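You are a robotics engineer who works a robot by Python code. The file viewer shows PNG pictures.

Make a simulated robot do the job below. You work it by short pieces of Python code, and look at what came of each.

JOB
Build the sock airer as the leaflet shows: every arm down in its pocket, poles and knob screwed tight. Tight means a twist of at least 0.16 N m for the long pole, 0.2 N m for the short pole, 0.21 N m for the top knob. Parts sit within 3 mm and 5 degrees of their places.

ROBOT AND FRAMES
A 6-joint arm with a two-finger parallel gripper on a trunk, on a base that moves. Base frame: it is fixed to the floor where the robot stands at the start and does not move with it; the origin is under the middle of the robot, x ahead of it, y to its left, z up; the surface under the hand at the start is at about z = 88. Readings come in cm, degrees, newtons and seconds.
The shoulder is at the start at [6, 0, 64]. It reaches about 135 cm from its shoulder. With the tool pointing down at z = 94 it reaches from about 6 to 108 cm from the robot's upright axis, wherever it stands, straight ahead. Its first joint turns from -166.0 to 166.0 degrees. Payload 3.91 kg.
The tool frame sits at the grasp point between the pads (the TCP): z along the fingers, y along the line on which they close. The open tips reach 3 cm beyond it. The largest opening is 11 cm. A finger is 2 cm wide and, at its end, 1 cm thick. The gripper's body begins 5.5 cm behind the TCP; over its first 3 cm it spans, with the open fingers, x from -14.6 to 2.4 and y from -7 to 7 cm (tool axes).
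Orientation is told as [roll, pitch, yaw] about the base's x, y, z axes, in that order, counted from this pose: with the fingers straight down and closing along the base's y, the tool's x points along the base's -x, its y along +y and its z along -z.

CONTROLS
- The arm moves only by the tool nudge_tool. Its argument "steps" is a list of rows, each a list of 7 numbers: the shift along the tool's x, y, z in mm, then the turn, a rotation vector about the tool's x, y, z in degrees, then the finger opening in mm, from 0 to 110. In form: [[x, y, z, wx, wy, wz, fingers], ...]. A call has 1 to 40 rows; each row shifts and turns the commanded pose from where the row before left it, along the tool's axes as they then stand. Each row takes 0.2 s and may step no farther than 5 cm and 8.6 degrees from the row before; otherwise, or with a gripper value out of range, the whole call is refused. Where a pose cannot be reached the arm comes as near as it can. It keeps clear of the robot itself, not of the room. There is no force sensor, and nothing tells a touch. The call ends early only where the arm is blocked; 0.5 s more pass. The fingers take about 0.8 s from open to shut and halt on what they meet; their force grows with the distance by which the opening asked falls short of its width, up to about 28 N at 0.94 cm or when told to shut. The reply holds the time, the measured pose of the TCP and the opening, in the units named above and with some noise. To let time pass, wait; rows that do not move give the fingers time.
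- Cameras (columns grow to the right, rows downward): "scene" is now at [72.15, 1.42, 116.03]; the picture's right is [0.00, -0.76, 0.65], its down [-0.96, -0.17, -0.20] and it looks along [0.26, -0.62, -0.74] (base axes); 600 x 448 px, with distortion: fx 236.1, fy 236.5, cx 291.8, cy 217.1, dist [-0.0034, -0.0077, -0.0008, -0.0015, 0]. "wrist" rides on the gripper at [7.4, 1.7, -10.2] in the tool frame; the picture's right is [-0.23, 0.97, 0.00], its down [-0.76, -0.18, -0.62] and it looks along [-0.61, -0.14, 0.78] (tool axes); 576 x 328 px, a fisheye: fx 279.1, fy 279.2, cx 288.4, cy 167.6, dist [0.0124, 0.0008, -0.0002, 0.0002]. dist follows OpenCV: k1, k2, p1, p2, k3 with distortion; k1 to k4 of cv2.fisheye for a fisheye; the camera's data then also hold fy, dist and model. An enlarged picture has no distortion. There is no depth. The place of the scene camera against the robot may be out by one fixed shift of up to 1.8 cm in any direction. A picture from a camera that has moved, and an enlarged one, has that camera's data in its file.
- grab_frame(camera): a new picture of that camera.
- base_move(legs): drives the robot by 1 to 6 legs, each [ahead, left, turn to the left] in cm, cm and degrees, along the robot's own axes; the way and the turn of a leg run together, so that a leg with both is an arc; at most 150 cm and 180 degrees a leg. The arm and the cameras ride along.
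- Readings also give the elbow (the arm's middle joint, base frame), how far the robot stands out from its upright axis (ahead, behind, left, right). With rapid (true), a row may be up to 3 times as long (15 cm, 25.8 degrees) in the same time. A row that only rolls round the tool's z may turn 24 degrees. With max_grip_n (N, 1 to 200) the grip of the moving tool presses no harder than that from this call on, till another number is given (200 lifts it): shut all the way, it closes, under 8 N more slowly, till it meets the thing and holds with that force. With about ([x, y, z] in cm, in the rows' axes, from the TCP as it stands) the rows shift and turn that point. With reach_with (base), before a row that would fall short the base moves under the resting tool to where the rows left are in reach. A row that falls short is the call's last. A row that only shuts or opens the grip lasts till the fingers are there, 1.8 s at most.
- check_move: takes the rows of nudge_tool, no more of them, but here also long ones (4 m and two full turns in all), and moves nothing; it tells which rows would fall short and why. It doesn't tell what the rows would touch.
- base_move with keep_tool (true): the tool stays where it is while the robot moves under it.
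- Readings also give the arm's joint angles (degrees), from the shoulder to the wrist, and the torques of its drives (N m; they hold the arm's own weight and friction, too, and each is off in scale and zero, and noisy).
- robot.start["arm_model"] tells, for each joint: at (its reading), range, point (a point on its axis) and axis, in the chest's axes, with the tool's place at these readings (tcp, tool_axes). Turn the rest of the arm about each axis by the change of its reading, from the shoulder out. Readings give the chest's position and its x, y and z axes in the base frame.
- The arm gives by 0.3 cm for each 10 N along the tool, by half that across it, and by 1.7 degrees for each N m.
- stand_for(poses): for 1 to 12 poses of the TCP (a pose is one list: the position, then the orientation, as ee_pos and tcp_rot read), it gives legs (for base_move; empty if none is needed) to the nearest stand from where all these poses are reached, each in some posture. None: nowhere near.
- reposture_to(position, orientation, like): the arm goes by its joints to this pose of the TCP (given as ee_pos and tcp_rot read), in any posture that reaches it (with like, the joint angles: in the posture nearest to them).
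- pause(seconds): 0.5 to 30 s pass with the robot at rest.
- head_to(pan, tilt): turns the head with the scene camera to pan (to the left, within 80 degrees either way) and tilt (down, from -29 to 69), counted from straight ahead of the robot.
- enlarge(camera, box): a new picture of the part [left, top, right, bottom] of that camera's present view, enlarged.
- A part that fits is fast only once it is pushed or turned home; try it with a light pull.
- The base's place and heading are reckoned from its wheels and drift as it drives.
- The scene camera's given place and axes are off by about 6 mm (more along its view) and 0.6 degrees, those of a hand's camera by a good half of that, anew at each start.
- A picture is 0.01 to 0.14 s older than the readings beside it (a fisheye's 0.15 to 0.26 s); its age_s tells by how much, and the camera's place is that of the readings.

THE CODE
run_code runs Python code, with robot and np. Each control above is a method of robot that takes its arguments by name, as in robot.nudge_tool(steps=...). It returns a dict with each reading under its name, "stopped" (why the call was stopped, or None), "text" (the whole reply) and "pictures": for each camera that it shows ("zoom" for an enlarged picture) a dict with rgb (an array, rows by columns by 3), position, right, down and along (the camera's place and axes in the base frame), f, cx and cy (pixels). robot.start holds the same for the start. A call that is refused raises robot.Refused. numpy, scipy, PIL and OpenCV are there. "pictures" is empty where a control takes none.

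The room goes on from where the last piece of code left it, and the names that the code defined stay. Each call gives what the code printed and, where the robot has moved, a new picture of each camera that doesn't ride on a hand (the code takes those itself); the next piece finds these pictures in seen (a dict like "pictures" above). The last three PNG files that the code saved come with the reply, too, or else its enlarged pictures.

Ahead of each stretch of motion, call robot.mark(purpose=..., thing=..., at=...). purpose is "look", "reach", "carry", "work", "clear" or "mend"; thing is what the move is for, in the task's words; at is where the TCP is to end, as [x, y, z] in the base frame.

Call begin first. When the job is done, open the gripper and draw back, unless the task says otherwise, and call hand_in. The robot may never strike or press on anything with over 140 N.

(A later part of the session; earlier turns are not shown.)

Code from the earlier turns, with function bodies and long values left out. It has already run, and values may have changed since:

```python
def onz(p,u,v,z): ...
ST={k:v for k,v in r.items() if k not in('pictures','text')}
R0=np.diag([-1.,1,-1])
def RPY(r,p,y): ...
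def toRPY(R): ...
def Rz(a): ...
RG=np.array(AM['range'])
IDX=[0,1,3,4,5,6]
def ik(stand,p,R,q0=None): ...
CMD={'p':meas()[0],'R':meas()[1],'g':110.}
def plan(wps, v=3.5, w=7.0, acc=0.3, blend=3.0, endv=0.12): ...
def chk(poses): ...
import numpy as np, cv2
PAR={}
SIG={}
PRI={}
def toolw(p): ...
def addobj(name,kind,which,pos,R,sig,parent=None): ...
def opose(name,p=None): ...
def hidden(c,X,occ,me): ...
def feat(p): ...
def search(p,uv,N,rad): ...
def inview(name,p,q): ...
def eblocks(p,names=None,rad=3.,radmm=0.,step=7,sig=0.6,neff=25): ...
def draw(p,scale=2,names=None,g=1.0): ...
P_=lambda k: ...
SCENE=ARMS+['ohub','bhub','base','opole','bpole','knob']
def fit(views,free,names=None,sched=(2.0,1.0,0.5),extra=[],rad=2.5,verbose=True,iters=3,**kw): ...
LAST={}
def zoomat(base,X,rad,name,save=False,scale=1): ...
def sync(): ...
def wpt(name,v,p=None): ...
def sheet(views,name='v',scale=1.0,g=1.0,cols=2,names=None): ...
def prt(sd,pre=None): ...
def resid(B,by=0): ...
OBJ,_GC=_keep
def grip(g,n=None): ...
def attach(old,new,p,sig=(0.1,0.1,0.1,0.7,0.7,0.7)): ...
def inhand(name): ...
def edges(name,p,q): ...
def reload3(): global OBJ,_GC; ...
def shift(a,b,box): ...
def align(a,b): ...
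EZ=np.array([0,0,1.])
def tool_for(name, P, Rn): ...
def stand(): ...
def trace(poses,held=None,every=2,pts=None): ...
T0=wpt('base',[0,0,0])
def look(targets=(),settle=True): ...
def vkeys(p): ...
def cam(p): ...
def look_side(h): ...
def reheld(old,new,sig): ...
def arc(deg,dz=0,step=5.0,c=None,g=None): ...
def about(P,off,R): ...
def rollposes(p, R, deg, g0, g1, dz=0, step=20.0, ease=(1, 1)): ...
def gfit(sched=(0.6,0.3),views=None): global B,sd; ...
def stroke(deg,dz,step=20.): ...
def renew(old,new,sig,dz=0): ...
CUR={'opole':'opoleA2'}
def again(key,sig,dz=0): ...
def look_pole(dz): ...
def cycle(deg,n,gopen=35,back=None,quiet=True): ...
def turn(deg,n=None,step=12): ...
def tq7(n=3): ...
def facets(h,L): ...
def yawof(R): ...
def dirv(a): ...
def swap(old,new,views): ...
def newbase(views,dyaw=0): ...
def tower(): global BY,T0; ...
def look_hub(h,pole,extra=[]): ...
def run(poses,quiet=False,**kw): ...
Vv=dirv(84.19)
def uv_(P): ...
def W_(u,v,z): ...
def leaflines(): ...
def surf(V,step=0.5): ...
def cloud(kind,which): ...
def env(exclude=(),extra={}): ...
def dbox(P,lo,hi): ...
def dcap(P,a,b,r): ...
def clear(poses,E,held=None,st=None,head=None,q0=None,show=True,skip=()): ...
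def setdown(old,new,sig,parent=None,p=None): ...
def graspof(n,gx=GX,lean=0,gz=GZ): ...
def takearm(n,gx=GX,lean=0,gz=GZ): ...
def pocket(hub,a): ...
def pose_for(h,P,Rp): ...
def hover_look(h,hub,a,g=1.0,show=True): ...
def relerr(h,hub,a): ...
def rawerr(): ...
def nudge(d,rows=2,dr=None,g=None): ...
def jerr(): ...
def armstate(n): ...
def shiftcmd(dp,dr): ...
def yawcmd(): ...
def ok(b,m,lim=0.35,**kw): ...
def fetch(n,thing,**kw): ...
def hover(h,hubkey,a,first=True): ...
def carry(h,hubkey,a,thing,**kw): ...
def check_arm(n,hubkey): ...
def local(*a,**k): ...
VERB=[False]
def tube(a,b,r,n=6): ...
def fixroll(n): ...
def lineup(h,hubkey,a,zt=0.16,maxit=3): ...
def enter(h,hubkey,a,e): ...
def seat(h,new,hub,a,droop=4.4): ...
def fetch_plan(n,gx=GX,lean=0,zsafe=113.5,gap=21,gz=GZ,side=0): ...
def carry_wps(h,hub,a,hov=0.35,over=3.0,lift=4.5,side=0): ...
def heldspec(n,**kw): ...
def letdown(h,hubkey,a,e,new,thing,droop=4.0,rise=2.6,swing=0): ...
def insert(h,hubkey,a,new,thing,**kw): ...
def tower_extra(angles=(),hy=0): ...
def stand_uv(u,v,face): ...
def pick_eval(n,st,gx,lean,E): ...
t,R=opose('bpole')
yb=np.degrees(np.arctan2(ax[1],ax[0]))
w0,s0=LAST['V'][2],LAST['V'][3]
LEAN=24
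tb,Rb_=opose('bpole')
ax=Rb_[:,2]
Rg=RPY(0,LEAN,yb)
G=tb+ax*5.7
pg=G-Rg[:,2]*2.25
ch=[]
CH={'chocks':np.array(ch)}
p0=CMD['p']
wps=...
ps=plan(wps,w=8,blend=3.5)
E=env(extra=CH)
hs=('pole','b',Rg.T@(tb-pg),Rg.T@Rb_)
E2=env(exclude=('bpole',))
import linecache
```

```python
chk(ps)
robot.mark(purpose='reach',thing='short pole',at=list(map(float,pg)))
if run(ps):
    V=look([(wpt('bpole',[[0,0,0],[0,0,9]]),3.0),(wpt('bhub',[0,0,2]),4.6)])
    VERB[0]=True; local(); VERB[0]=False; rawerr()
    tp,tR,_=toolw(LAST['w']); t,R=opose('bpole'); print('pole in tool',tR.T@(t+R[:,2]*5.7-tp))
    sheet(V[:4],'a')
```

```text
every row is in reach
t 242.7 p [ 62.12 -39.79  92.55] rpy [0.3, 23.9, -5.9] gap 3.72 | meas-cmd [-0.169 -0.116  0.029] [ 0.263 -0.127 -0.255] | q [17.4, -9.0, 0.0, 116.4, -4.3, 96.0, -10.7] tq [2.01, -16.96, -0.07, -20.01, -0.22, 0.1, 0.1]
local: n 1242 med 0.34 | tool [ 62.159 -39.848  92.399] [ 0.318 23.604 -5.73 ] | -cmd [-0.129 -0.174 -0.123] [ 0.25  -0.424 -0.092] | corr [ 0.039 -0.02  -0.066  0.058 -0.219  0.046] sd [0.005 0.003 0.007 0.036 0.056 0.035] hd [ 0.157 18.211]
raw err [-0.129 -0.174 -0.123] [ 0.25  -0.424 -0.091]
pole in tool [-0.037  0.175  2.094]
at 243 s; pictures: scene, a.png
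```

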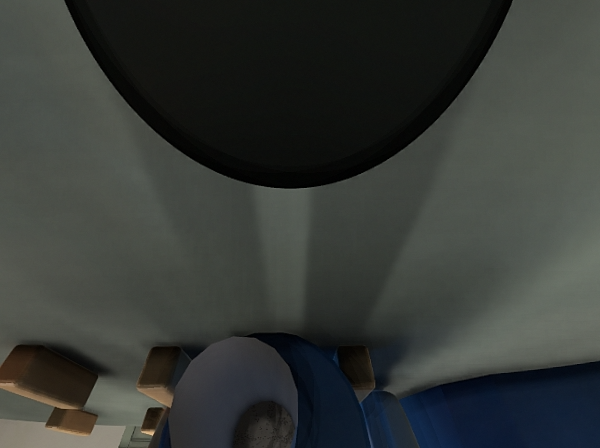

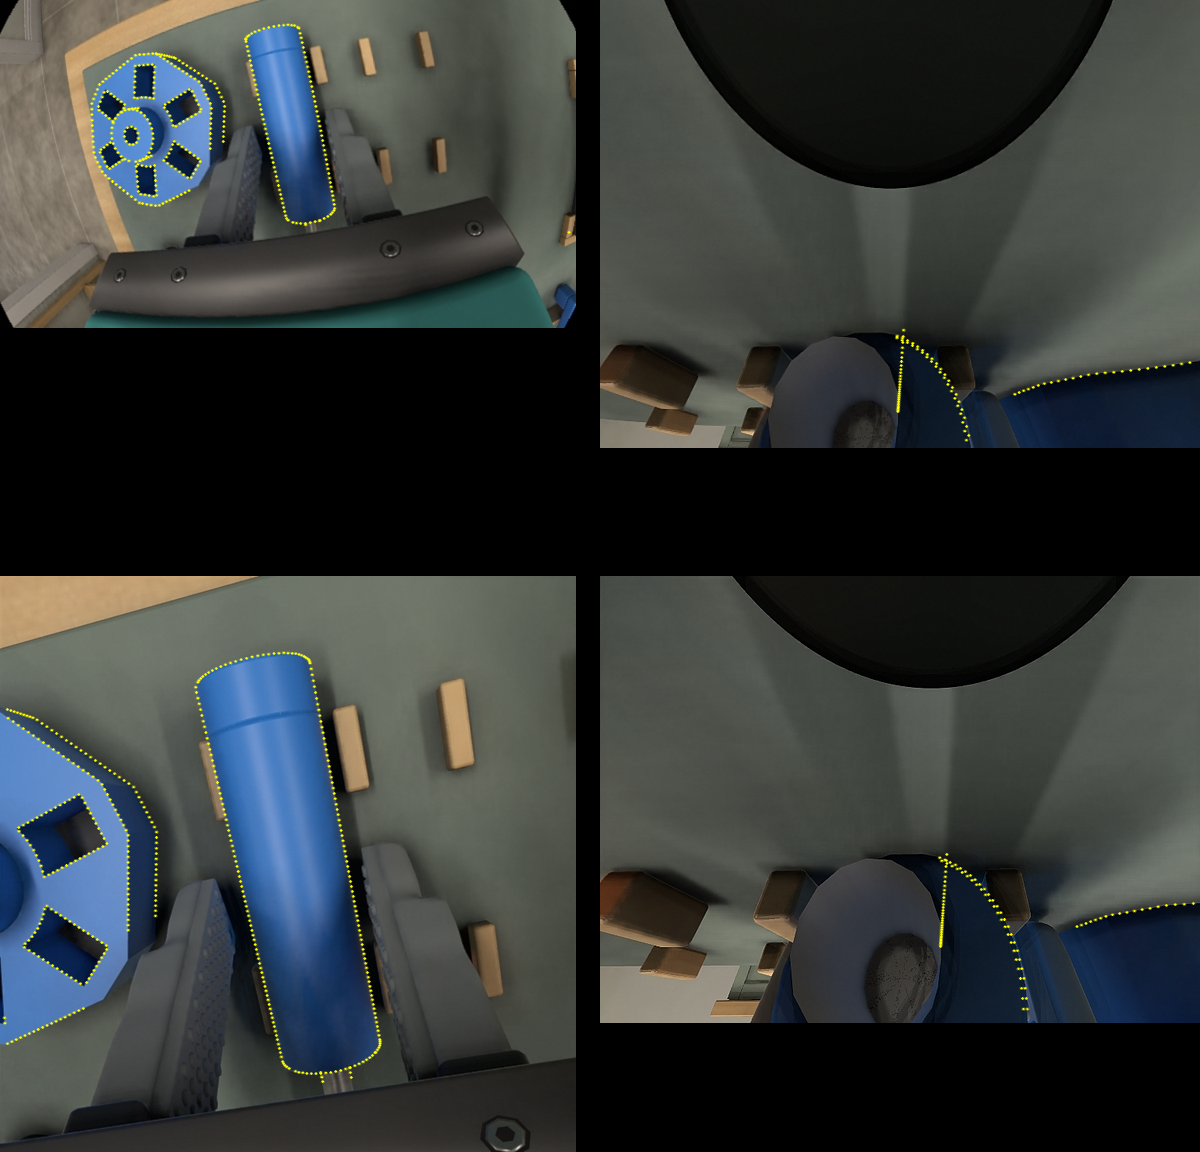

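```python
grip(0)
attach('bpole','bpoleH',LAST['w'],sig=(0.15,0.2,0.15,0.7,0.7,0.7))
PAR['obpoleH'][1]=0; PRI['obpoleH'][1]=0
V=look([(wpt('bpoleH',[[0,0,0],[0,0,9]]),2.0,'w'),(wpt('bhub',[0,0,2]),4.6,'w')]); V[:]=[v for v in V if v['cam']=='wrist']
VERB[0]=True; local(['obpoleH']); VERB[0]=False
print(opose('bpoleH'))
ohub=CUR['ohub']; TIP=wpt(CUR['opole'],[0,0,PAR['Lo'][0]+PAR['pole'][3]]); print('tip',TIP)
AZ=65
def upr(az): return Rz(az)@RPY(0,LEAN-90,0)
ph,Rh=tool_for('bpoleH',TIP+[0,0,0.5],upr(AZ))
p0=CMD['p']
wps=[(p0+[0,0,4],None,0),(W_(-5.5,-29.5,106),RPY(0,14,yb),0),(W_(-6.5,-25.5,117.5),Rz(18)@RPY(0,-22,0),0),(W_(-4.0,-10,120.5),Rz(50)@RPY(0,-58,0),0),(ph+[0,0,2.6],Rh,0),(ph,Rh,0,0.8)]
ps=plan(wps,w=7.5,blend=3.5); n=len(ps)
b,m,q=clear(ps,env(),'bpoleH',skip=(0,1,2)+tuple(range(n-5,n))); trace(ps,'bpoleH'); chk(ps)
```

```text
t 243.8 p [ 62.17 -39.62  92.54] rpy [0.4, 23.9, -5.8] gap 2.54 | meas-cmd [-0.119  0.054  0.019] [ 0.354 -0.136 -0.196] | q [17.4, -9.0, 0.0, 116.3, -4.2, 96.1, -10.8] tq [3.19, -13.66, 0.0, -19.73, -1.06, -0.14, 0.16]
local: n 1049 med 0.17 | tool [ 62.183 -39.714  92.447] [ 0.426 23.856 -5.62 ] | -cmd [-0.105 -0.04  -0.074] [ 0.373 -0.182 -0.027] | corr [-0.014 -0.056 -0.081 -0.     0.013  0.01 ] sd [0.009 0.008 0.018 0.083 0.091 0.07 ] hd [ 0. 18.]
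   obpoleH [ 5.187  0.021  4.389 -0.065 -0.167  0.124] sd [0.012 0.007 0.037 0.639 0.392 0.29 ]
(array([5.187, 0.021, 4.389]), array([[-0.403, -0.003, -0.915],
       [-0.005,  1.   , -0.001],
       [ 0.915,  0.004, -0.403]]))
tip [ 69.082 -12.489 108.782]
n 25 joint margin 13.4 [ 20. -14. 106.  -4. 102. -14.] ikerr 0.00 {'finger': (1.4, 'table', 0), 'palm': (3.1, 'oP5', 2), 'body': (2.8, 'oP5', 0), 'cam': (3.9, 'oP5', 24), 'head': (3.4, 'table', 0), 'wrist': (4.6, 'oP5', 0), 'fore': (5.0, 'oP5', 0), 'held': (3.5, 'opoleF', 19)}
0 [ 62.3 -39.7  93.4] [ 17.  -9. 115.  -5.  97. -10.] m18 wrist [ 71. -41. 112.] elb [ 19. -25. 123.] held [ 55.8 -39.   91.5]
2 [ 62.  -40.   98.2] [ 18. -10. 111.  -4. 101. -11.] m14 wrist [ 70. -41. 117.] elb [ 17. -25. 123.] held [ 55.5 -39.3  96.1]
4 [ 60.8 -41.  104.9] [ 20. -14. 106.  -4. 102. -14.] m13 wrist [ 66. -41. 125.] elb [ 14. -23. 123.] held [ 54.7 -40.4 102. ]
6 [ 60.4 -39.9 109.8] [ 21. -18. 104.   1.  97. -22.] m18 wrist [ 61. -41. 130.] elb [ 10. -22. 122.] held [ 55.1 -40.  105.6]
8 [ 60.2 -38.5 113.7] [ 22. -21. 103.   7.  91. -31.] m24 wrist [ 57. -40. 134.] elb [  7. -20. 121.] held [ 55.9 -39.1 108.5]
10 [ 60.2 -36.7 117.3] [ 24. -24. 102.  15.  86. -41.] m29 wrist [ 53. -39. 136.] elb [  5. -18. 120.] held [ 57.2 -37.6 111.2]
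12 [ 61.3 -32.3 118.5] [ 23. -26. 104.  27.  82. -49.] m33 wrist [ 52. -38. 136.] elb [  3. -18. 119.] held [ 59.6 -32.9 112. ]
14 [ 62.6 -27.6 119.4] [ 21. -27. 106.  39.  79. -58.] m36 wrist [ 52. -37. 134.] elb [  2. -18. 119.] held [ 62.  -27.7 112.6]
16 [ 63.9 -22.8 120.2] [ 18. -27. 108.  51.  76. -68.] m39 wrist [ 53. -36. 132.] elb [  2. -20. 119.] held [ 64.3 -22.2 113.5]
18 [ 66.4 -17.7 119.3] [ 12. -24. 110.  60.  74. -76.] m37 wrist [ 57. -33. 129.] elb [  4. -22. 120.] held [ 67.2 -16.4 112.7]
20 [ 67.9 -15.  118.3] [  9. -22. 110.  64.  74. -81.] m37 wrist [ 60. -32. 127.] elb [  6. -24. 121.] held [ 68.7 -13.4 111.7]
22 [ 68.3 -14.2 117.1] [  8. -21. 112.  65.  74. -83.] m35 wrist [ 60. -31. 125.] elb [  6. -24. 121.] held [ 69.1 -12.5 110.5]
24 [ 68.3 -14.2 115.8] [  8. -21. 113.  66.  73. -84.] m34 wrist [ 60. -31. 124.] elb [  6. -24. 121.] held [ 69.1 -12.5 109.3]
every row is in reach
at 244 s; pictures: scene, 736_zoom.png, 737_zoom.png
```

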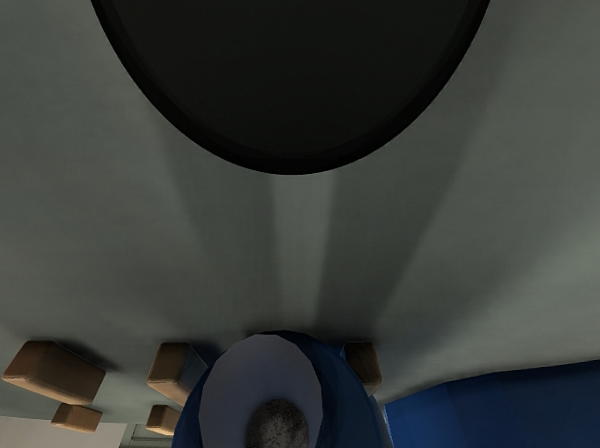

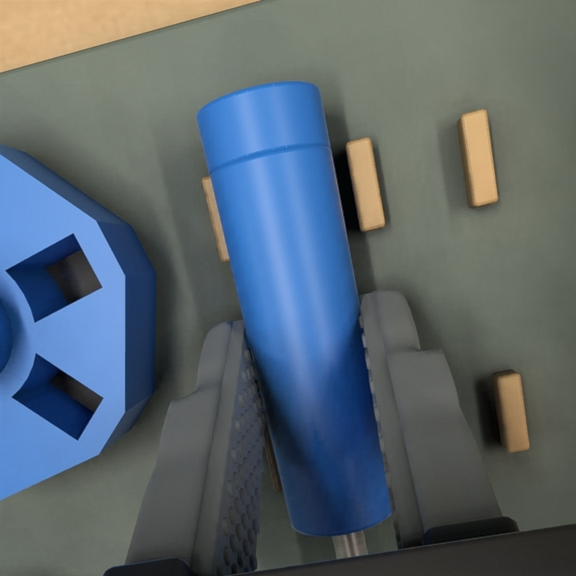

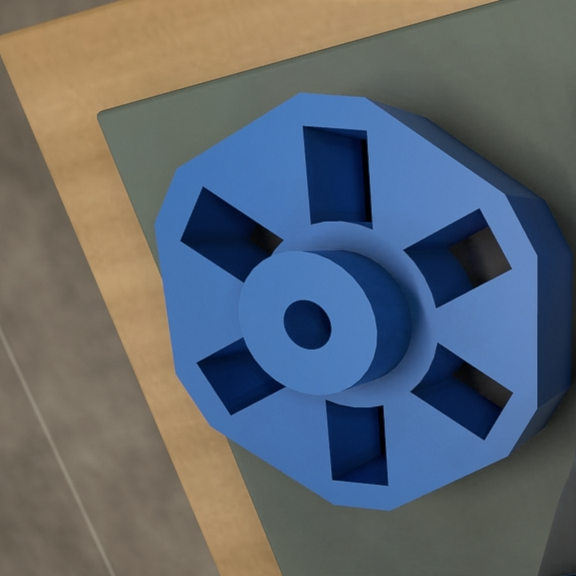

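```python
robot.mark(purpose='carry',thing='short pole',at=list(map(float,ph)))
def look_bp(h):
    V=look([(wpt(CUR['ohub'],[0,0,3]),4.4),(TIP+[0,0,0.2],1.8),(wpt(h,[[0,0,0],[0,0,9]]),1.6,'w'),(wpt(h,[[0,0,9],[0,0,13.5]]),1.2,'s'),(wpt('oP2',[[3,0,1],[16,0,1]]),2,'s'),(wpt('b1',[[0,0,1],[12,0,1]]),6,'s')])
    return V
if run(ps):
    reheld('bpoleH','bpoleH2',[0.1,0.05,0.1,0.5,0.7,0.5])
    V=look_bp('bpoleH2'); print([v['name'] for v in V])
    VERB[0]=True; local(['obpoleH2'],sched=(3,2,1,0.5,0.3)); VERB[0]=False; rawerr()
    t,R=opose('bpoleH2',LAST['w']); print('foot-tip',t-TIP,R[:,2])
    sheet(V[:6],'a')
```

```text
t 249.9 p [ 68.27 -14.36 115.74] rpy [0.2, -66.2, 64.8] gap 2.54 | meas-cmd [-0.012 -0.12  -0.059] [ 0.029  0.129 -0.017] | q [8.0, -21.8, 0.0, 113.0, 65.6, 73.5, -83.9] tq [0.89, -3.52, 0.61, -21.55, 1.23, -0.26, 0.06]
['W63', 'S63', 'W63_0', 'S63_0', 'W63_1', 'S63_1', 'S63_4', 'S63_5']
local: n 2162 med 0.75 | tool [ 68.282 -14.266 115.809] [ -0.221 -65.996  65.032] | -cmd [ 0.    -0.026  0.01 ] [-0.227  0.061 -0.17 ] | corr [-0.002  0.042  0.004 -0.303 -0.048 -0.152] sd [0.004 0.005 0.002 0.015 0.019 0.017] hd [ 0.215 17.977]
   obpoleH2 [ 5.184  0.024  4.396 -0.079  0.241 -0.041] sd [0.003 0.002 0.009 0.428 0.05  0.19 ]
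raw err [-0.    -0.026  0.01 ] [-0.227  0.061 -0.169]
foot-tip [-0.001 -0.046  0.502] [0.003 0.008 1.   ]
at 250 s; pictures: scene, a.png
```

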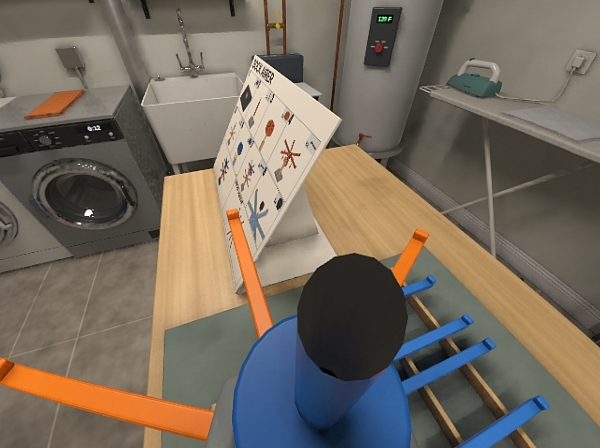

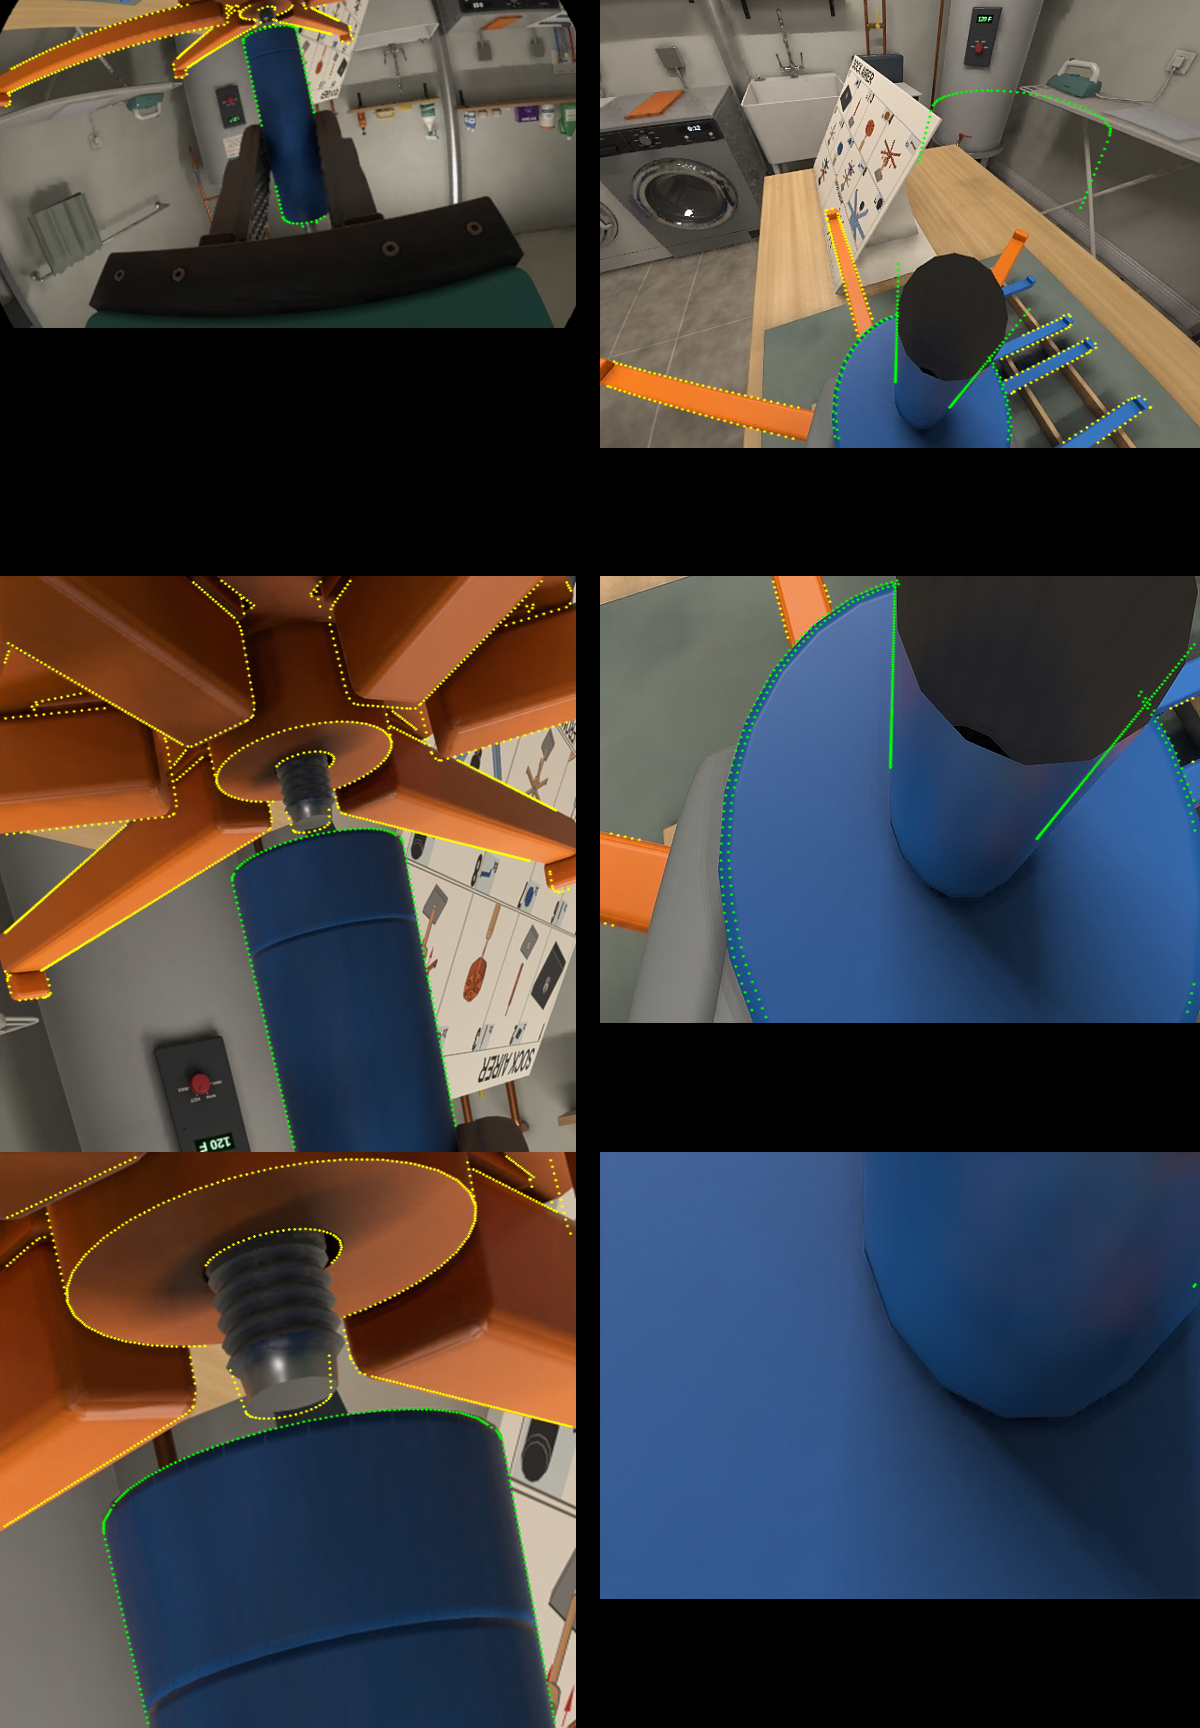

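```python
robot.mark(purpose='carry',thing='short pole',at=list(map(float,CMD['p']+[0,0,-0.95])))
p0=CMD['p'].copy(); R0c=CMD['R'].copy()
run([(p0+[0.005,0.015,-0.15],R0c,0),(p0+[0.01,0.025,-0.4],R0c,0),(p0+[0.01,0.025,-0.62],R0c,0),(p0+[0.01,0.025,-0.82],R0c,0),(p0+[0.01,0.025,-0.95],R0c,0)])
def look_bp(h):
    V=look([(wpt(CUR['ohub'],[0,0,3]),4.4,'w'),(TIP+[0,0,-0.2],1.8,'w'),(wpt(h,[[0,0,0],[0,0,7]]),1.6,'w'),(wpt('oP2',[[3,0,1],[16,0,1]]),2,'s'),(wpt('b4',[[0,0,1],[12,0,1]]),6,'s')])
    return V
reheld('bpoleH2','bpoleH3',[0.05,0.03,0.05,0.3,0.7,0.3])
V=look_bp('bpoleH3'); 
VERB[0]=True; local(['obpoleH3'],sched=(2,1,0.5,0.3)); VERB[0]=False; rawerr()
t,R=opose('bpoleH3',LAST['w']); print('foot-tip',t-TIP,R[:,2]); sheet(V[2:4],'a')
```

```text
t 251.8 p [ 68.38 -14.28 114.98] rpy [0.4, -66.1, 64.7] gap 2.54 | meas-cmd [ 0.088 -0.065  0.131] [-0.027  0.245  0.066] | q [7.9, -21.8, 0.0, 113.9, 65.7, 73.2, -84.6] tq [0.54, -2.71, -0.03, -23.47, 1.69, -0.88, 0.17]
local: n 2442 med 0.64 | tool [ 68.246 -14.197 114.948] [ -0.307 -65.961  65.144] | -cmd [-0.046  0.019  0.099] [-0.274  0.044 -0.137] | corr [-0.109  0.021 -0.054 -0.247 -0.17  -0.19 ] sd [0.003 0.005 0.002 0.012 0.014 0.016] hd [ 0.264 18.032]
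   obpoleH3 [ 5.182  0.019  4.407  0.045 -0.088 -0.071] sd [0.003 0.002 0.009 0.267 0.051 0.118]
raw err [-0.046  0.019  0.099] [-0.274  0.044 -0.136]
foot-tip [-0.027  0.027 -0.363] [0.001 0.008 1.   ]
at 252 s; pictures: scene, a.png
```

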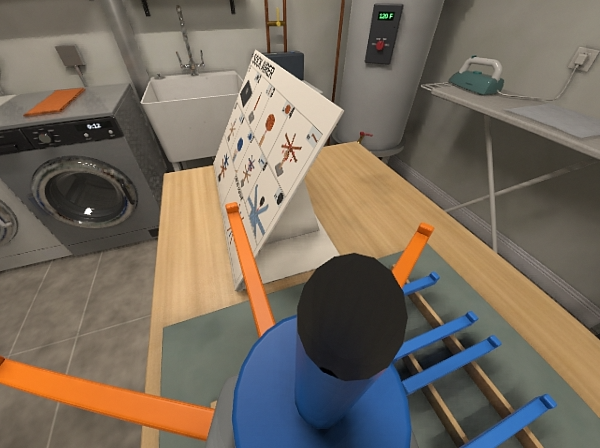

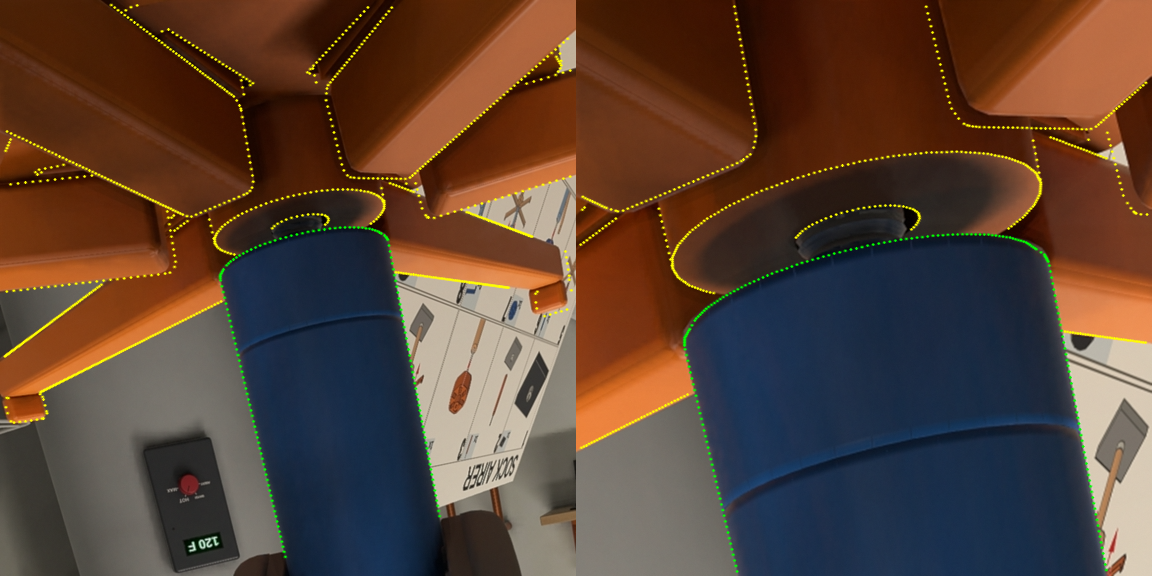

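```python
ps=arc(-58,dz=0.0,step=4.5,c=TIP); trace(ps,every=4); b,m,q=clear(ps,env())
if ok(b,m):
    robot.mark(purpose='work',thing='short pole',at=list(map(float,ps[-1][0])))
    run(ps)
    reheld('bpoleH3','bpoleH4',[0.05,0.03,0.05,0.3,0.7,0.3])
    V=look_bp('bpoleH4'); PRI['o'+ohub][:]=PAR['o'+ohub]
    VERB[0]=True; local(['obpoleH4'],sched=(2,1,0.5,0.3)); VERB[0]=False; rawerr()
    t,R=opose('bpoleH4',LAST['w']); print('foot-tip',t-TIP,R[:,2]); sheet(V[:4],'a')
```

```text
0 [ 68.3 -14.2 114.8] [  8. -22. 114.  66.  72. -84.] m33 wrist [ 60. -31. 123.] elb [  5. -24. 121.] 
4 [ 67.8 -13.9 114.8] [  3. -27. 118.  60.  53. -71.] m29 wrist [ 55. -28. 123.] elb [  0. -25. 119.] 
8 [ 67.4 -13.4 114.8] [ -7. -31. 120.  39.  33. -43.] m27 wrist [ 51. -23. 123.] elb [ -3. -30. 117.] 
12 [ 67.2 -12.9 114.8] [-20. -32. 120. -19.  27.  21.] m27 wrist [ 49. -17. 123.] elb [ -2. -36. 117.] 
14 [ 67.2 -12.7 114.8] [-23. -31. 120. -32.  30.  35.] m27 wrist [ 49. -15. 123.] elb [ -1. -37. 117.] 
n 15 joint margin 26.9 [-17. -32. 120.  -3.  26.   3.] ikerr 0.00 {'finger': (3.9, 'opoleF', 0), 'cam': (1.7, 'oP4', 8)}
t 255.8 p [ 67.07 -12.81 114.97] rpy [0.3, -66.3, 6.8] gap 2.54 | meas-cmd [-0.129 -0.076  0.121] [ 0.177 -0.051  0.075] | q [-23.9, -31.5, 0.0, 119.7, -32.3, 30.6, 35.8] tq [2.49, 5.34, 0.19, -23.26, -0.73, -1.37, 0.16]
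local: n 1855 med 0.51 | tool [ 67.184 -12.722 114.938] [ -0.516 -66.259   7.695] | -cmd [-0.015  0.012  0.09 ] [-0.154 -0.051  0.222] | corr [ 0.061  0.043 -0.072 -0.29  -0.031  0.227] sd [0.008 0.003 0.003 0.017 0.01  0.02 ] hd [-0.016 18.312]
   obpoleH4 [ 5.215  0.024  4.401 -0.084  0.463  0.169] sd [0.006 0.003 0.016 0.275 0.237 0.133]
raw err [-0.016  0.012  0.09 ] [-0.153 -0.051  0.223]
foot-tip [ 0.015  0.01  -0.39 ] [0.01  0.002 1.   ]
at 256 s; pictures: scene, a.png
```

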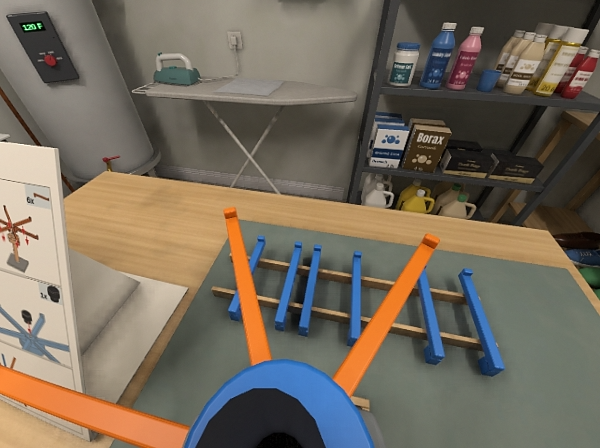

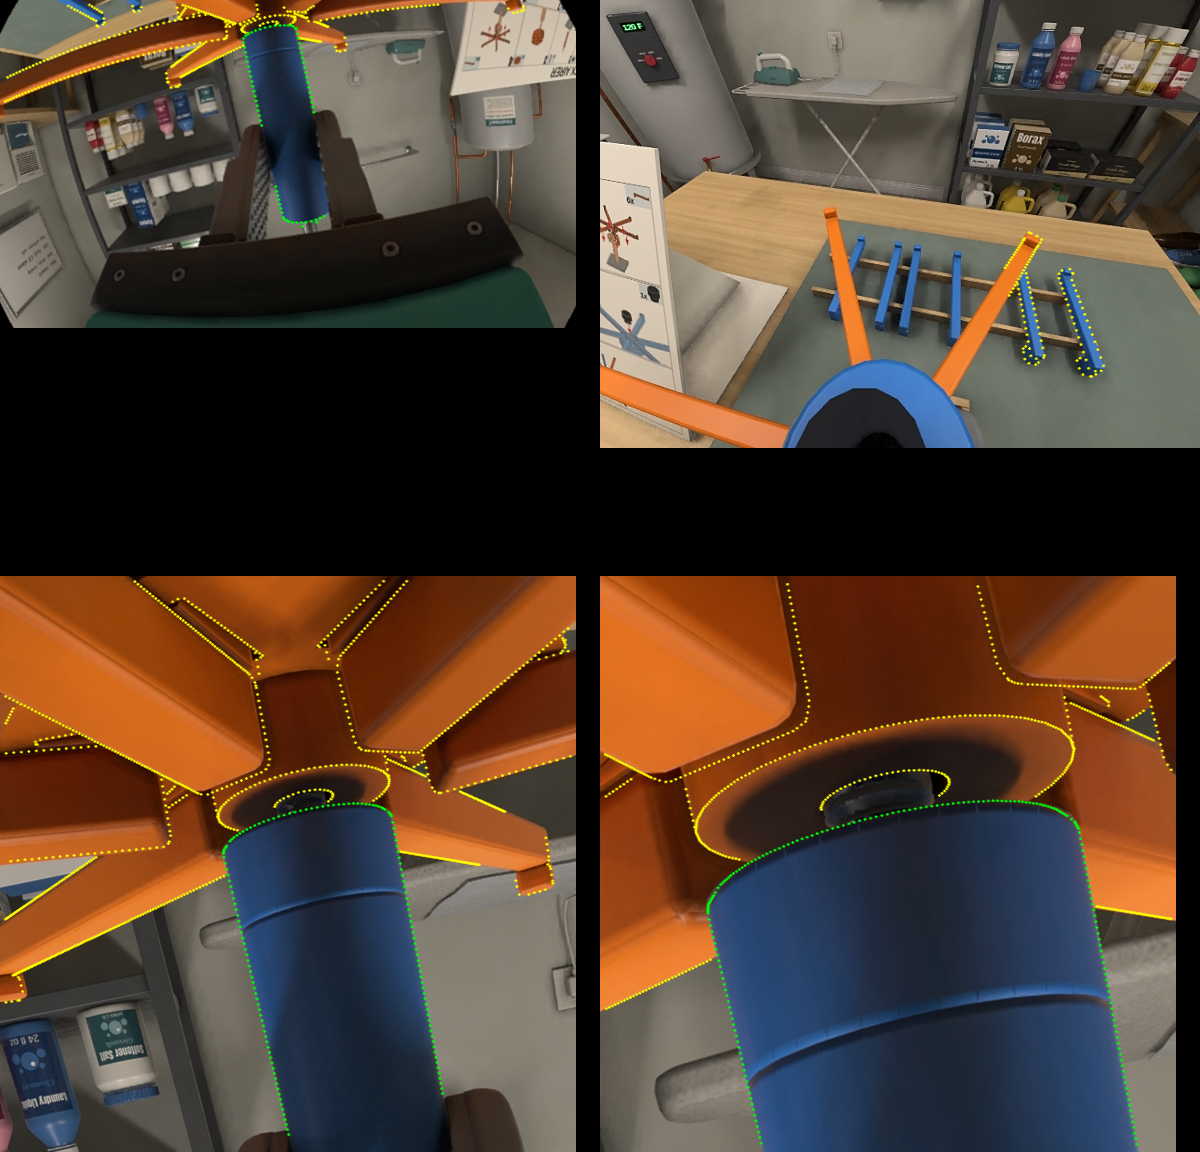

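```python
robot.mark(purpose='clear',thing='short pole',at=list(map(float,CMD['p'])))
run([(CMD['p']+[0,0,0.05],CMD['R'],26),(CMD['p']+[0,0,0.1],CMD['R'],34),(CMD['p']+[0,0,0.1],CMD['R'],38)])
addobj('bpoleA','pole','b',[TIP[0],TIP[1],TIP[2]-0.39],Rz(0),[0.05,0.05,0.2,1,1,0],None); SCENE[SCENE.index('bpoleH4')]='bpoleA'; CUR['bpole']='bpoleA'
V=look_bp('bpoleA')
VERB[0]=True; local(['obpoleA'],views=[v for v in V if v['cam']=='wrist']); VERB[0]=False
t,R=opose('bpoleA'); print('foot-tip',t-TIP,R[:,2]); sheet([V[0],V[3]],'a')
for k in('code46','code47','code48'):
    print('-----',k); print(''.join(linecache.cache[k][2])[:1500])
```

```text
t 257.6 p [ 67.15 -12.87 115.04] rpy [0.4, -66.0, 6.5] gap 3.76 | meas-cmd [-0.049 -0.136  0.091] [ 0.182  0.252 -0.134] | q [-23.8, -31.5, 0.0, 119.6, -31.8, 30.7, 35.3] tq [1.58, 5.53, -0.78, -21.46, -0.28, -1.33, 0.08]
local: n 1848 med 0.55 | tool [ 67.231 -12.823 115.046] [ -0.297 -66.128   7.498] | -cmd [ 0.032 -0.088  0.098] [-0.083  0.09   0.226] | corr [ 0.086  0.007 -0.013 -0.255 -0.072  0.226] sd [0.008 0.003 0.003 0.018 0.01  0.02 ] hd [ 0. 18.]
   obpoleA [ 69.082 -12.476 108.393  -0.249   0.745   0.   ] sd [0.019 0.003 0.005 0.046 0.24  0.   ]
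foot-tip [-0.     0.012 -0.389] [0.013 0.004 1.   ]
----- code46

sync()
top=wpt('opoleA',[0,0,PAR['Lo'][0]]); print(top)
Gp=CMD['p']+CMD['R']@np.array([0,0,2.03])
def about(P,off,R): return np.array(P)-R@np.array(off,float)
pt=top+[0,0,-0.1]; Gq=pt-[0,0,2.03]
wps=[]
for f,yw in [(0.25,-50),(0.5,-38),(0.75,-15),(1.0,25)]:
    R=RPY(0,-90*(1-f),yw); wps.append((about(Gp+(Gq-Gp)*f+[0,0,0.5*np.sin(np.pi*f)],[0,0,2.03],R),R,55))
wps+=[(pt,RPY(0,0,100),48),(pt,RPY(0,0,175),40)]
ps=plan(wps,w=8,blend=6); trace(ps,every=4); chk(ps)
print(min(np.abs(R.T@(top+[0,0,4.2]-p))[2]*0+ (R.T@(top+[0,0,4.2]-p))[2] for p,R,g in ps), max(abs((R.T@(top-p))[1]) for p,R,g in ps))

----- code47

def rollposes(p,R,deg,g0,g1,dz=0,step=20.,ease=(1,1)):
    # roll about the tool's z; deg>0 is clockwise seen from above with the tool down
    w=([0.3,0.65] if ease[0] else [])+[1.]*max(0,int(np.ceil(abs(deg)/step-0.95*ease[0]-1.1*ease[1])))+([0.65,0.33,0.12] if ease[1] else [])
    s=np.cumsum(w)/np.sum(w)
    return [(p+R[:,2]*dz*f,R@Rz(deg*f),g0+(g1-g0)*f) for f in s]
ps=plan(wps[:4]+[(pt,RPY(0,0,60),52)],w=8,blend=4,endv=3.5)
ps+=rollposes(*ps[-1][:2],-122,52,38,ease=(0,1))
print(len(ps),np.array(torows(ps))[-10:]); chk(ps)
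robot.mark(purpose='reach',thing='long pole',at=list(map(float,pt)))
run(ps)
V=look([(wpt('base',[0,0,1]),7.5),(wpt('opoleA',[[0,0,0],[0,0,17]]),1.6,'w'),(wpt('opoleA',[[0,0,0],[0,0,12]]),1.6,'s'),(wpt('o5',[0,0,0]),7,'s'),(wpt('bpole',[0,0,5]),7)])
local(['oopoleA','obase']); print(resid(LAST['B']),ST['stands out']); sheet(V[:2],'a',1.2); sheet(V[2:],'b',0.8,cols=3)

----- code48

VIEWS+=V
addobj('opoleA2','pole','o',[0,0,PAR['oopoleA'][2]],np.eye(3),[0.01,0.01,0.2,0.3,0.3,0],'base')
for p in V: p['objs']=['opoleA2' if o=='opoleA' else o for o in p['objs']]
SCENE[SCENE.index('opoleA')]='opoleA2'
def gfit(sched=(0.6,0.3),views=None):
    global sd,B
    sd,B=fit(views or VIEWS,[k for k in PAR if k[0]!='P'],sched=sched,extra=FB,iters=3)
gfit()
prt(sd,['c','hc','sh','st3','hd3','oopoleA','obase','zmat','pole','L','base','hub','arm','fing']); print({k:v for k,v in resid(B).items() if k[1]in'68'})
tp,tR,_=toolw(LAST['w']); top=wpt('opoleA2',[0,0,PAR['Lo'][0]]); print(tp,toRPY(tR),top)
at 258 s; pictures: scene, a.png
```

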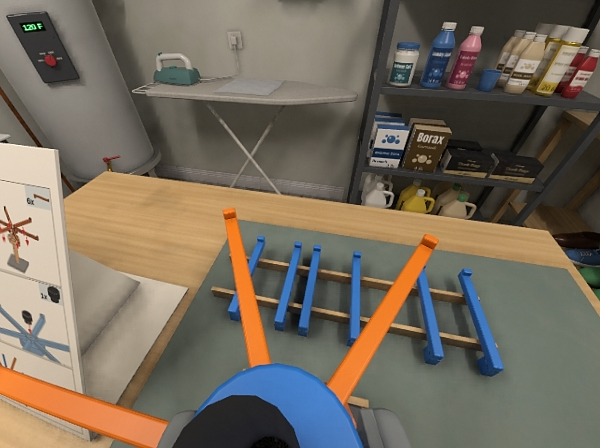

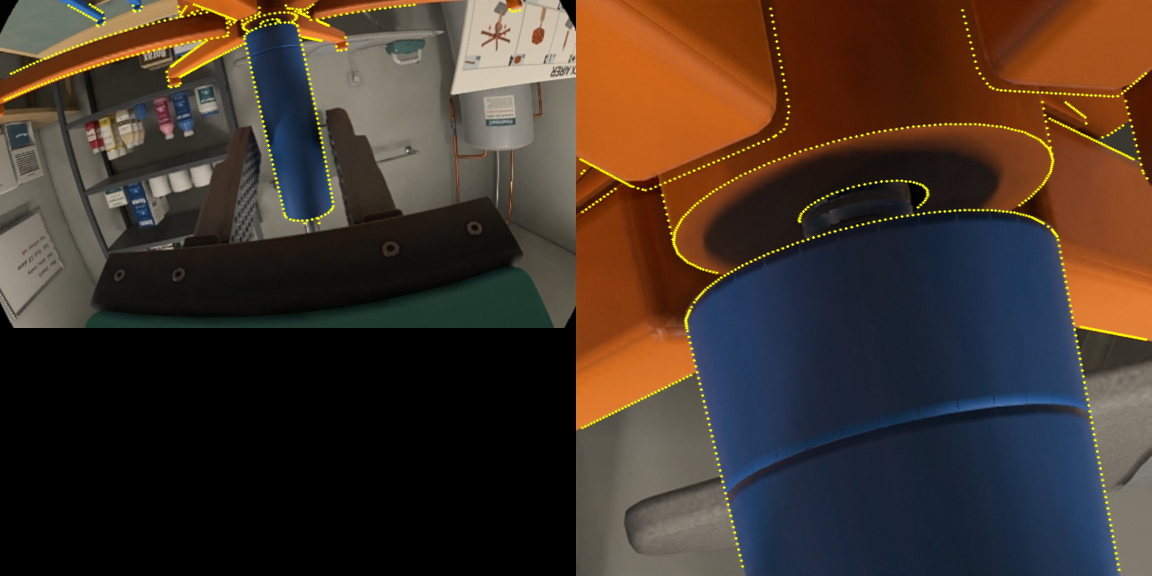

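```python
SIG['obpoleA'][:]=[0.03,0.03,0.1,0.3,0.3,0]; PAR['obpoleA'][3:5]=0; PAR['obpoleA'][:2]=TIP[:2]
top=np.array([TIP[0],TIP[1],TIP[2]-0.39+PAR['Lb'][0]])
Gp=CMD['p']+CMD['R']@np.array([0,0,2.1]); pt=top+[0,0,-0.1]; Gq=pt-[0,0,2.1]
wps=[]
for f,yw in [(0.25,9),(0.5,14),(0.75,24),(1.0,48)]:
    R=RPY(0,-66*(1-f),yw); wps.append((about(Gp+(Gq-Gp)*f+[0,0,0.4*np.sin(np.pi*f)],[0,0,2.1],R),R,52))
ps=plan(wps+[(pt,RPY(0,0,72),50)],w=8,blend=4,endv=3.5)
ps+=rollposes(*ps[-1][:2],-104,50,36,ease=(0,1))
trace(ps,every=3); chk(ps); b,m,q=clear(ps,env())
print(min((R.T@(top+[0,0,4.2]-p))[2] for p,R,g in ps), max(abs((R.T@(top-p))[1]) for p,R,g in ps))
```

```text
0 [ 67.2 -12.7 115.1] [-23. -31. 119. -28.  32.  32.] m28 wrist [ 49. -15. 124.] elb [ -1. -37. 117.] 
3 [ 67.6 -12.8 116.3] [-20. -26. 109.  -9.  52.  13.] m38 wrist [ 53. -15. 131.] elb [  3. -34. 119.] 
6 [ 68.3 -12.8 117.4] [-16. -18.  98.   1.  76.  -3.] m39 wrist [ 60. -15. 136.] elb [  9. -30. 122.] 
9 [ 68.8 -12.6 117.7] [-15. -12.  91.   2.  93. -19.] m22 wrist [ 66. -14. 138.] elb [ 15. -29. 123.] 
12 [ 69.1 -12.5 117.8] [-16.  -9.  88.   0. 101. -40.] m14 wrist [ 69. -12. 138.] elb [ 19. -28. 123.] 
15 [ 69.1 -12.5 117.8] [-16.  -9.  88.   0. 101. -72.] m14 wrist [ 69. -12. 138.] elb [ 19. -28. 123.] 
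18 [ 69.1 -12.5 117.8] [ -16.   -9.   88.    0.  101. -123.] m14 wrist [ 69. -12. 138.] elb [ 19. -28. 123.] 
21 [ 69.1 -12.5 117.8] [ -16.   -9.   88.    0.  101. -157.] m14 wrist [ 69. -12. 138.] elb [ 19. -28. 123.] 
22 [ 69.1 -12.5 117.8] [ -16.   -9.   88.    0.  101. -159.] m13 wrist [ 69. -12. 138.] elb [ 19. -28. 123.] 
every row is in reach
n 23 joint margin 12.8 [ -16.   -9.   88.    0.  101. -159.] ikerr 0.00 {'finger': (0.5, 'bpoleA', 22), 'palm': (1.2, 'bpoleA', 10), 'body': (4.2, 'bpoleA', 10), 'cam': (3.4, 'oP4', 0), 'head': (1.5, 'bpoleA', 5)}
-4.3313945372476095 0.06194833248949345
at 258 s; pictures: scene
```

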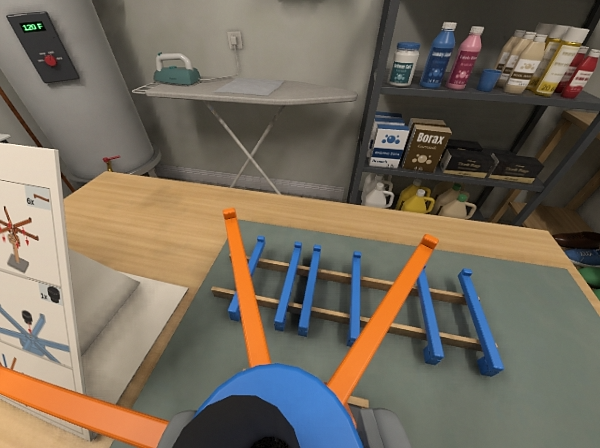

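```python
robot.mark(purpose='reach',thing='short pole',at=list(map(float,pt)))
def look_b(dz=0,free_hub=True):
    h=again('bpole',[0.02,0.02,0.15,0.3,0.3,0],dz); hub=CUR['ohub']; PRI['o'+hub][:]=PAR['o'+hub]
    V=look([(wpt(hub,[0,0,2.4]),4.4),(wpt(h,[[0,0,0],[0,0,9]]),1.6,'w'),(wpt(h,[0,0,0]),1.8),(wpt(CUR['base'],[0,0,1]),7.5,'w'),(wpt('b4',[6,0,1]),9),(wpt('bhub',[0,0,1]),5)])
    local(['o'+h,'o'+hub],sched=(2,1,0.5,0.3)); t,R=opose(h); print('gap under pole %.3f'%(t[2]-wpt(hub,[0,0,PAR['hub'][2]+PAR['hub'][4]])[2]),t-TIP,R[:,2],'hub',toRPY(opose(hub)[1]@R0)); rawerr(); return V
if run(ps):
    V=look_b(); sheet(V[:6],'a',0.9,cols=3)
```

```text
t 263.4 p [ 69.13 -12.61 117.93] rpy [-0.1, -0.3, 176.2] gap 3.66 | meas-cmd [ 0.048 -0.121  0.091] [0.12  0.293 0.2  ] | q [-16.4, -9.5, 0.0, 88.0, 0.2, 101.5, -159.3] tq [1.45, -14.85, -0.3, -20.12, -0.05, -0.1, 0.15]
  fit med 0.64
gap under pole 0.487 [-0.007 -0.023 -0.289] [ 0.004 -0.001  1.   ] hub [ 0.286  0.024 24.973]
raw err [ 0.009 -0.07   0.149] [0.284 0.294 0.103]
at 264 s; pictures: scene, a.png
```

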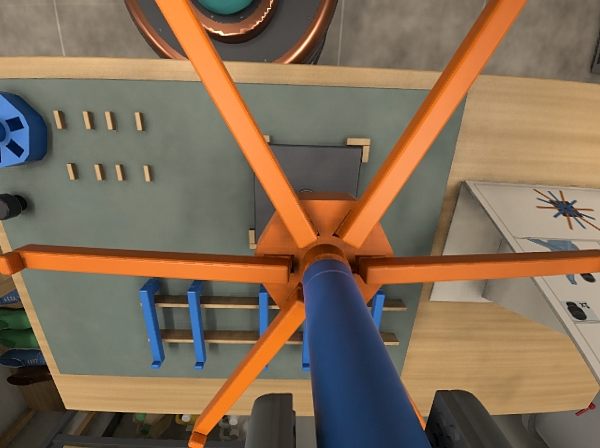

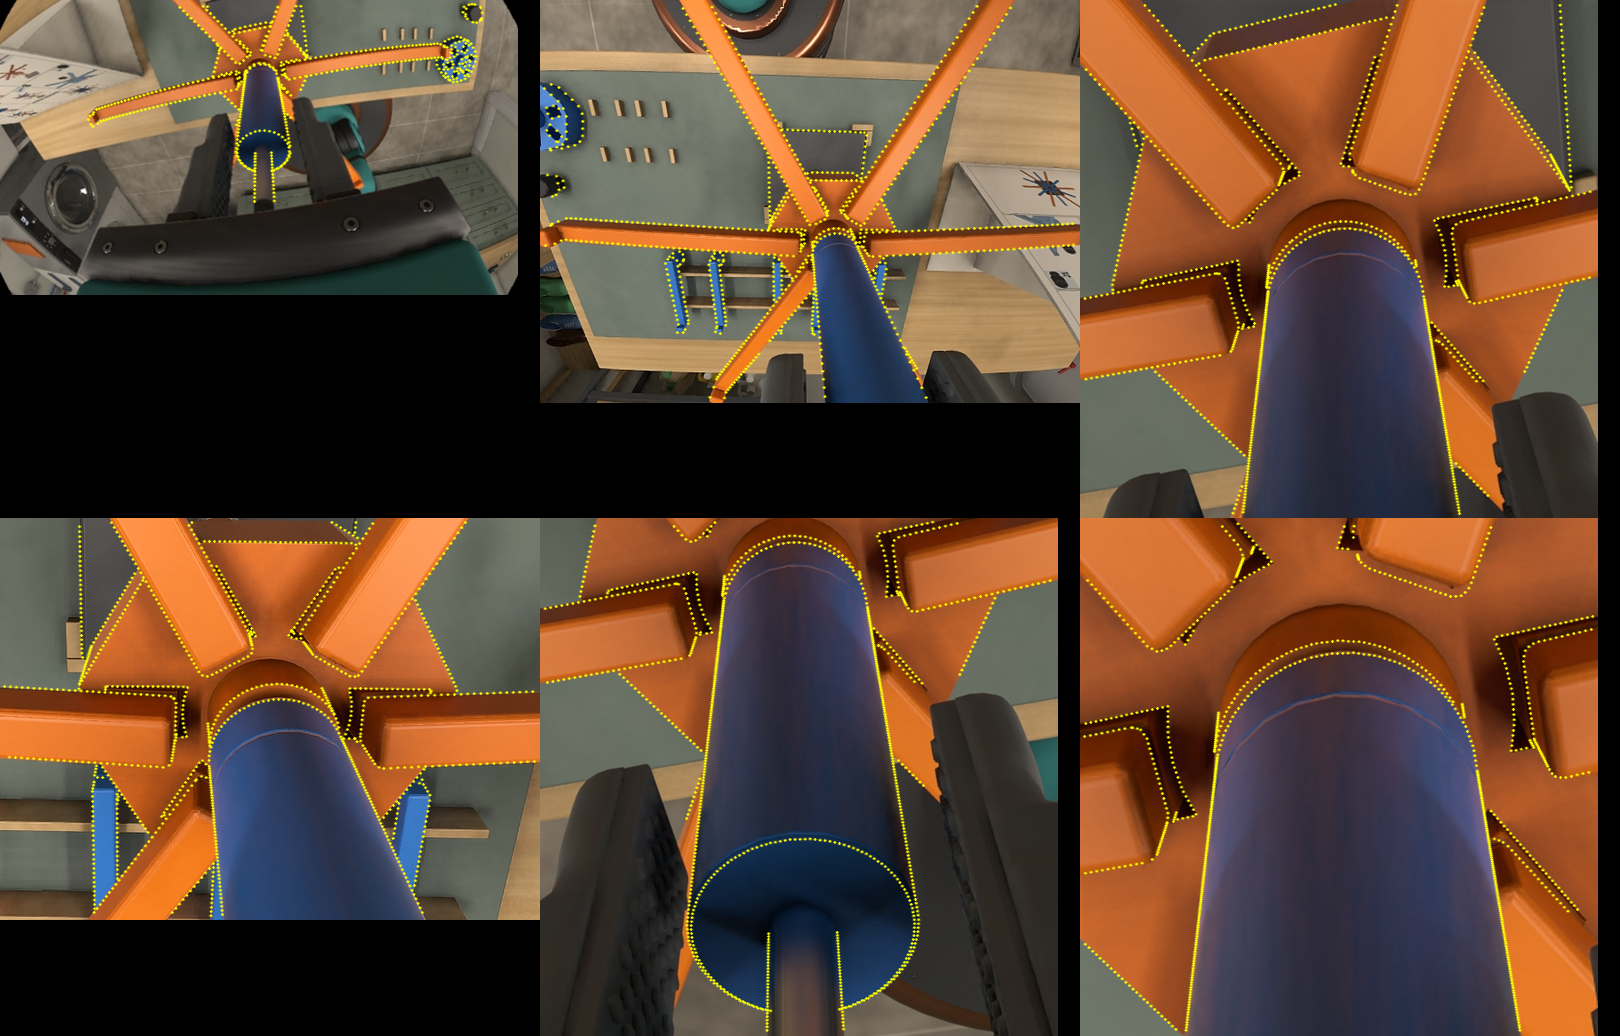

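```python
robot.mark(purpose='work',thing='short pole',at=list(map(float,pt-[0,0,0.45])))
ps=[(CMD['p'],CMD['R'],0)]+rollposes(CMD['p'],CMD['R'],318,0,0,dz=0.125*318/360,step=21)
if run(ps,max_grip_n=12):
    V=look_b(-0.11)
    if abs(ST['joint torques'][6])<0.32 and cycle(318,12): V=look_b(-0.11)
    sheet([V[0],V[1],V[4],V[5]],'a',0.9,cols=2)
```

```text
t 269.0 p [ 69.1  -12.53 117.79] rpy [-0.1, 0.1, -142.3] gap 2.66 | meas-cmd [ 0.018 -0.041  0.061] [ 0.14  -0.018 -0.3  ] | q [-16.4, -9.6, 0.0, 88.3, 0.1, 101.2, 159.1] tq [1.99, -15.37, -0.09, -19.34, -0.55, 0.45, 0.19]
gap under pole 0.364 [-0.017 -0.001 -0.482] [0.002 0.001 1.   ] hub [ 0.279 -0.304 24.862]
raw err [-0.028  0.004  0.095] [ 0.179 -0.066 -0.372]
t 278.9 p [ 69.04 -12.62 117.69] rpy [0.0, 0.1, -142.2] gap 2.64 | meas-cmd [-0.042 -0.131  0.072] [ 0.061 -0.079 -0.2  ] | q [-16.5, -9.7, 0.0, 88.6, 0.0, 100.9, 159.2] tq [1.82, -15.45, 0.39, -19.19, -0.48, 0.61, 0.15]
gap under pole 0.250 [-0.025  0.007 -0.603] [0.002 0.001 1.   ] hub [ 0.227 -0.287 24.867]
raw err [-0.06   0.007 -0.009] [ 0.007 -0.154 -0.364]
at 279 s; pictures: scene, a.png
```

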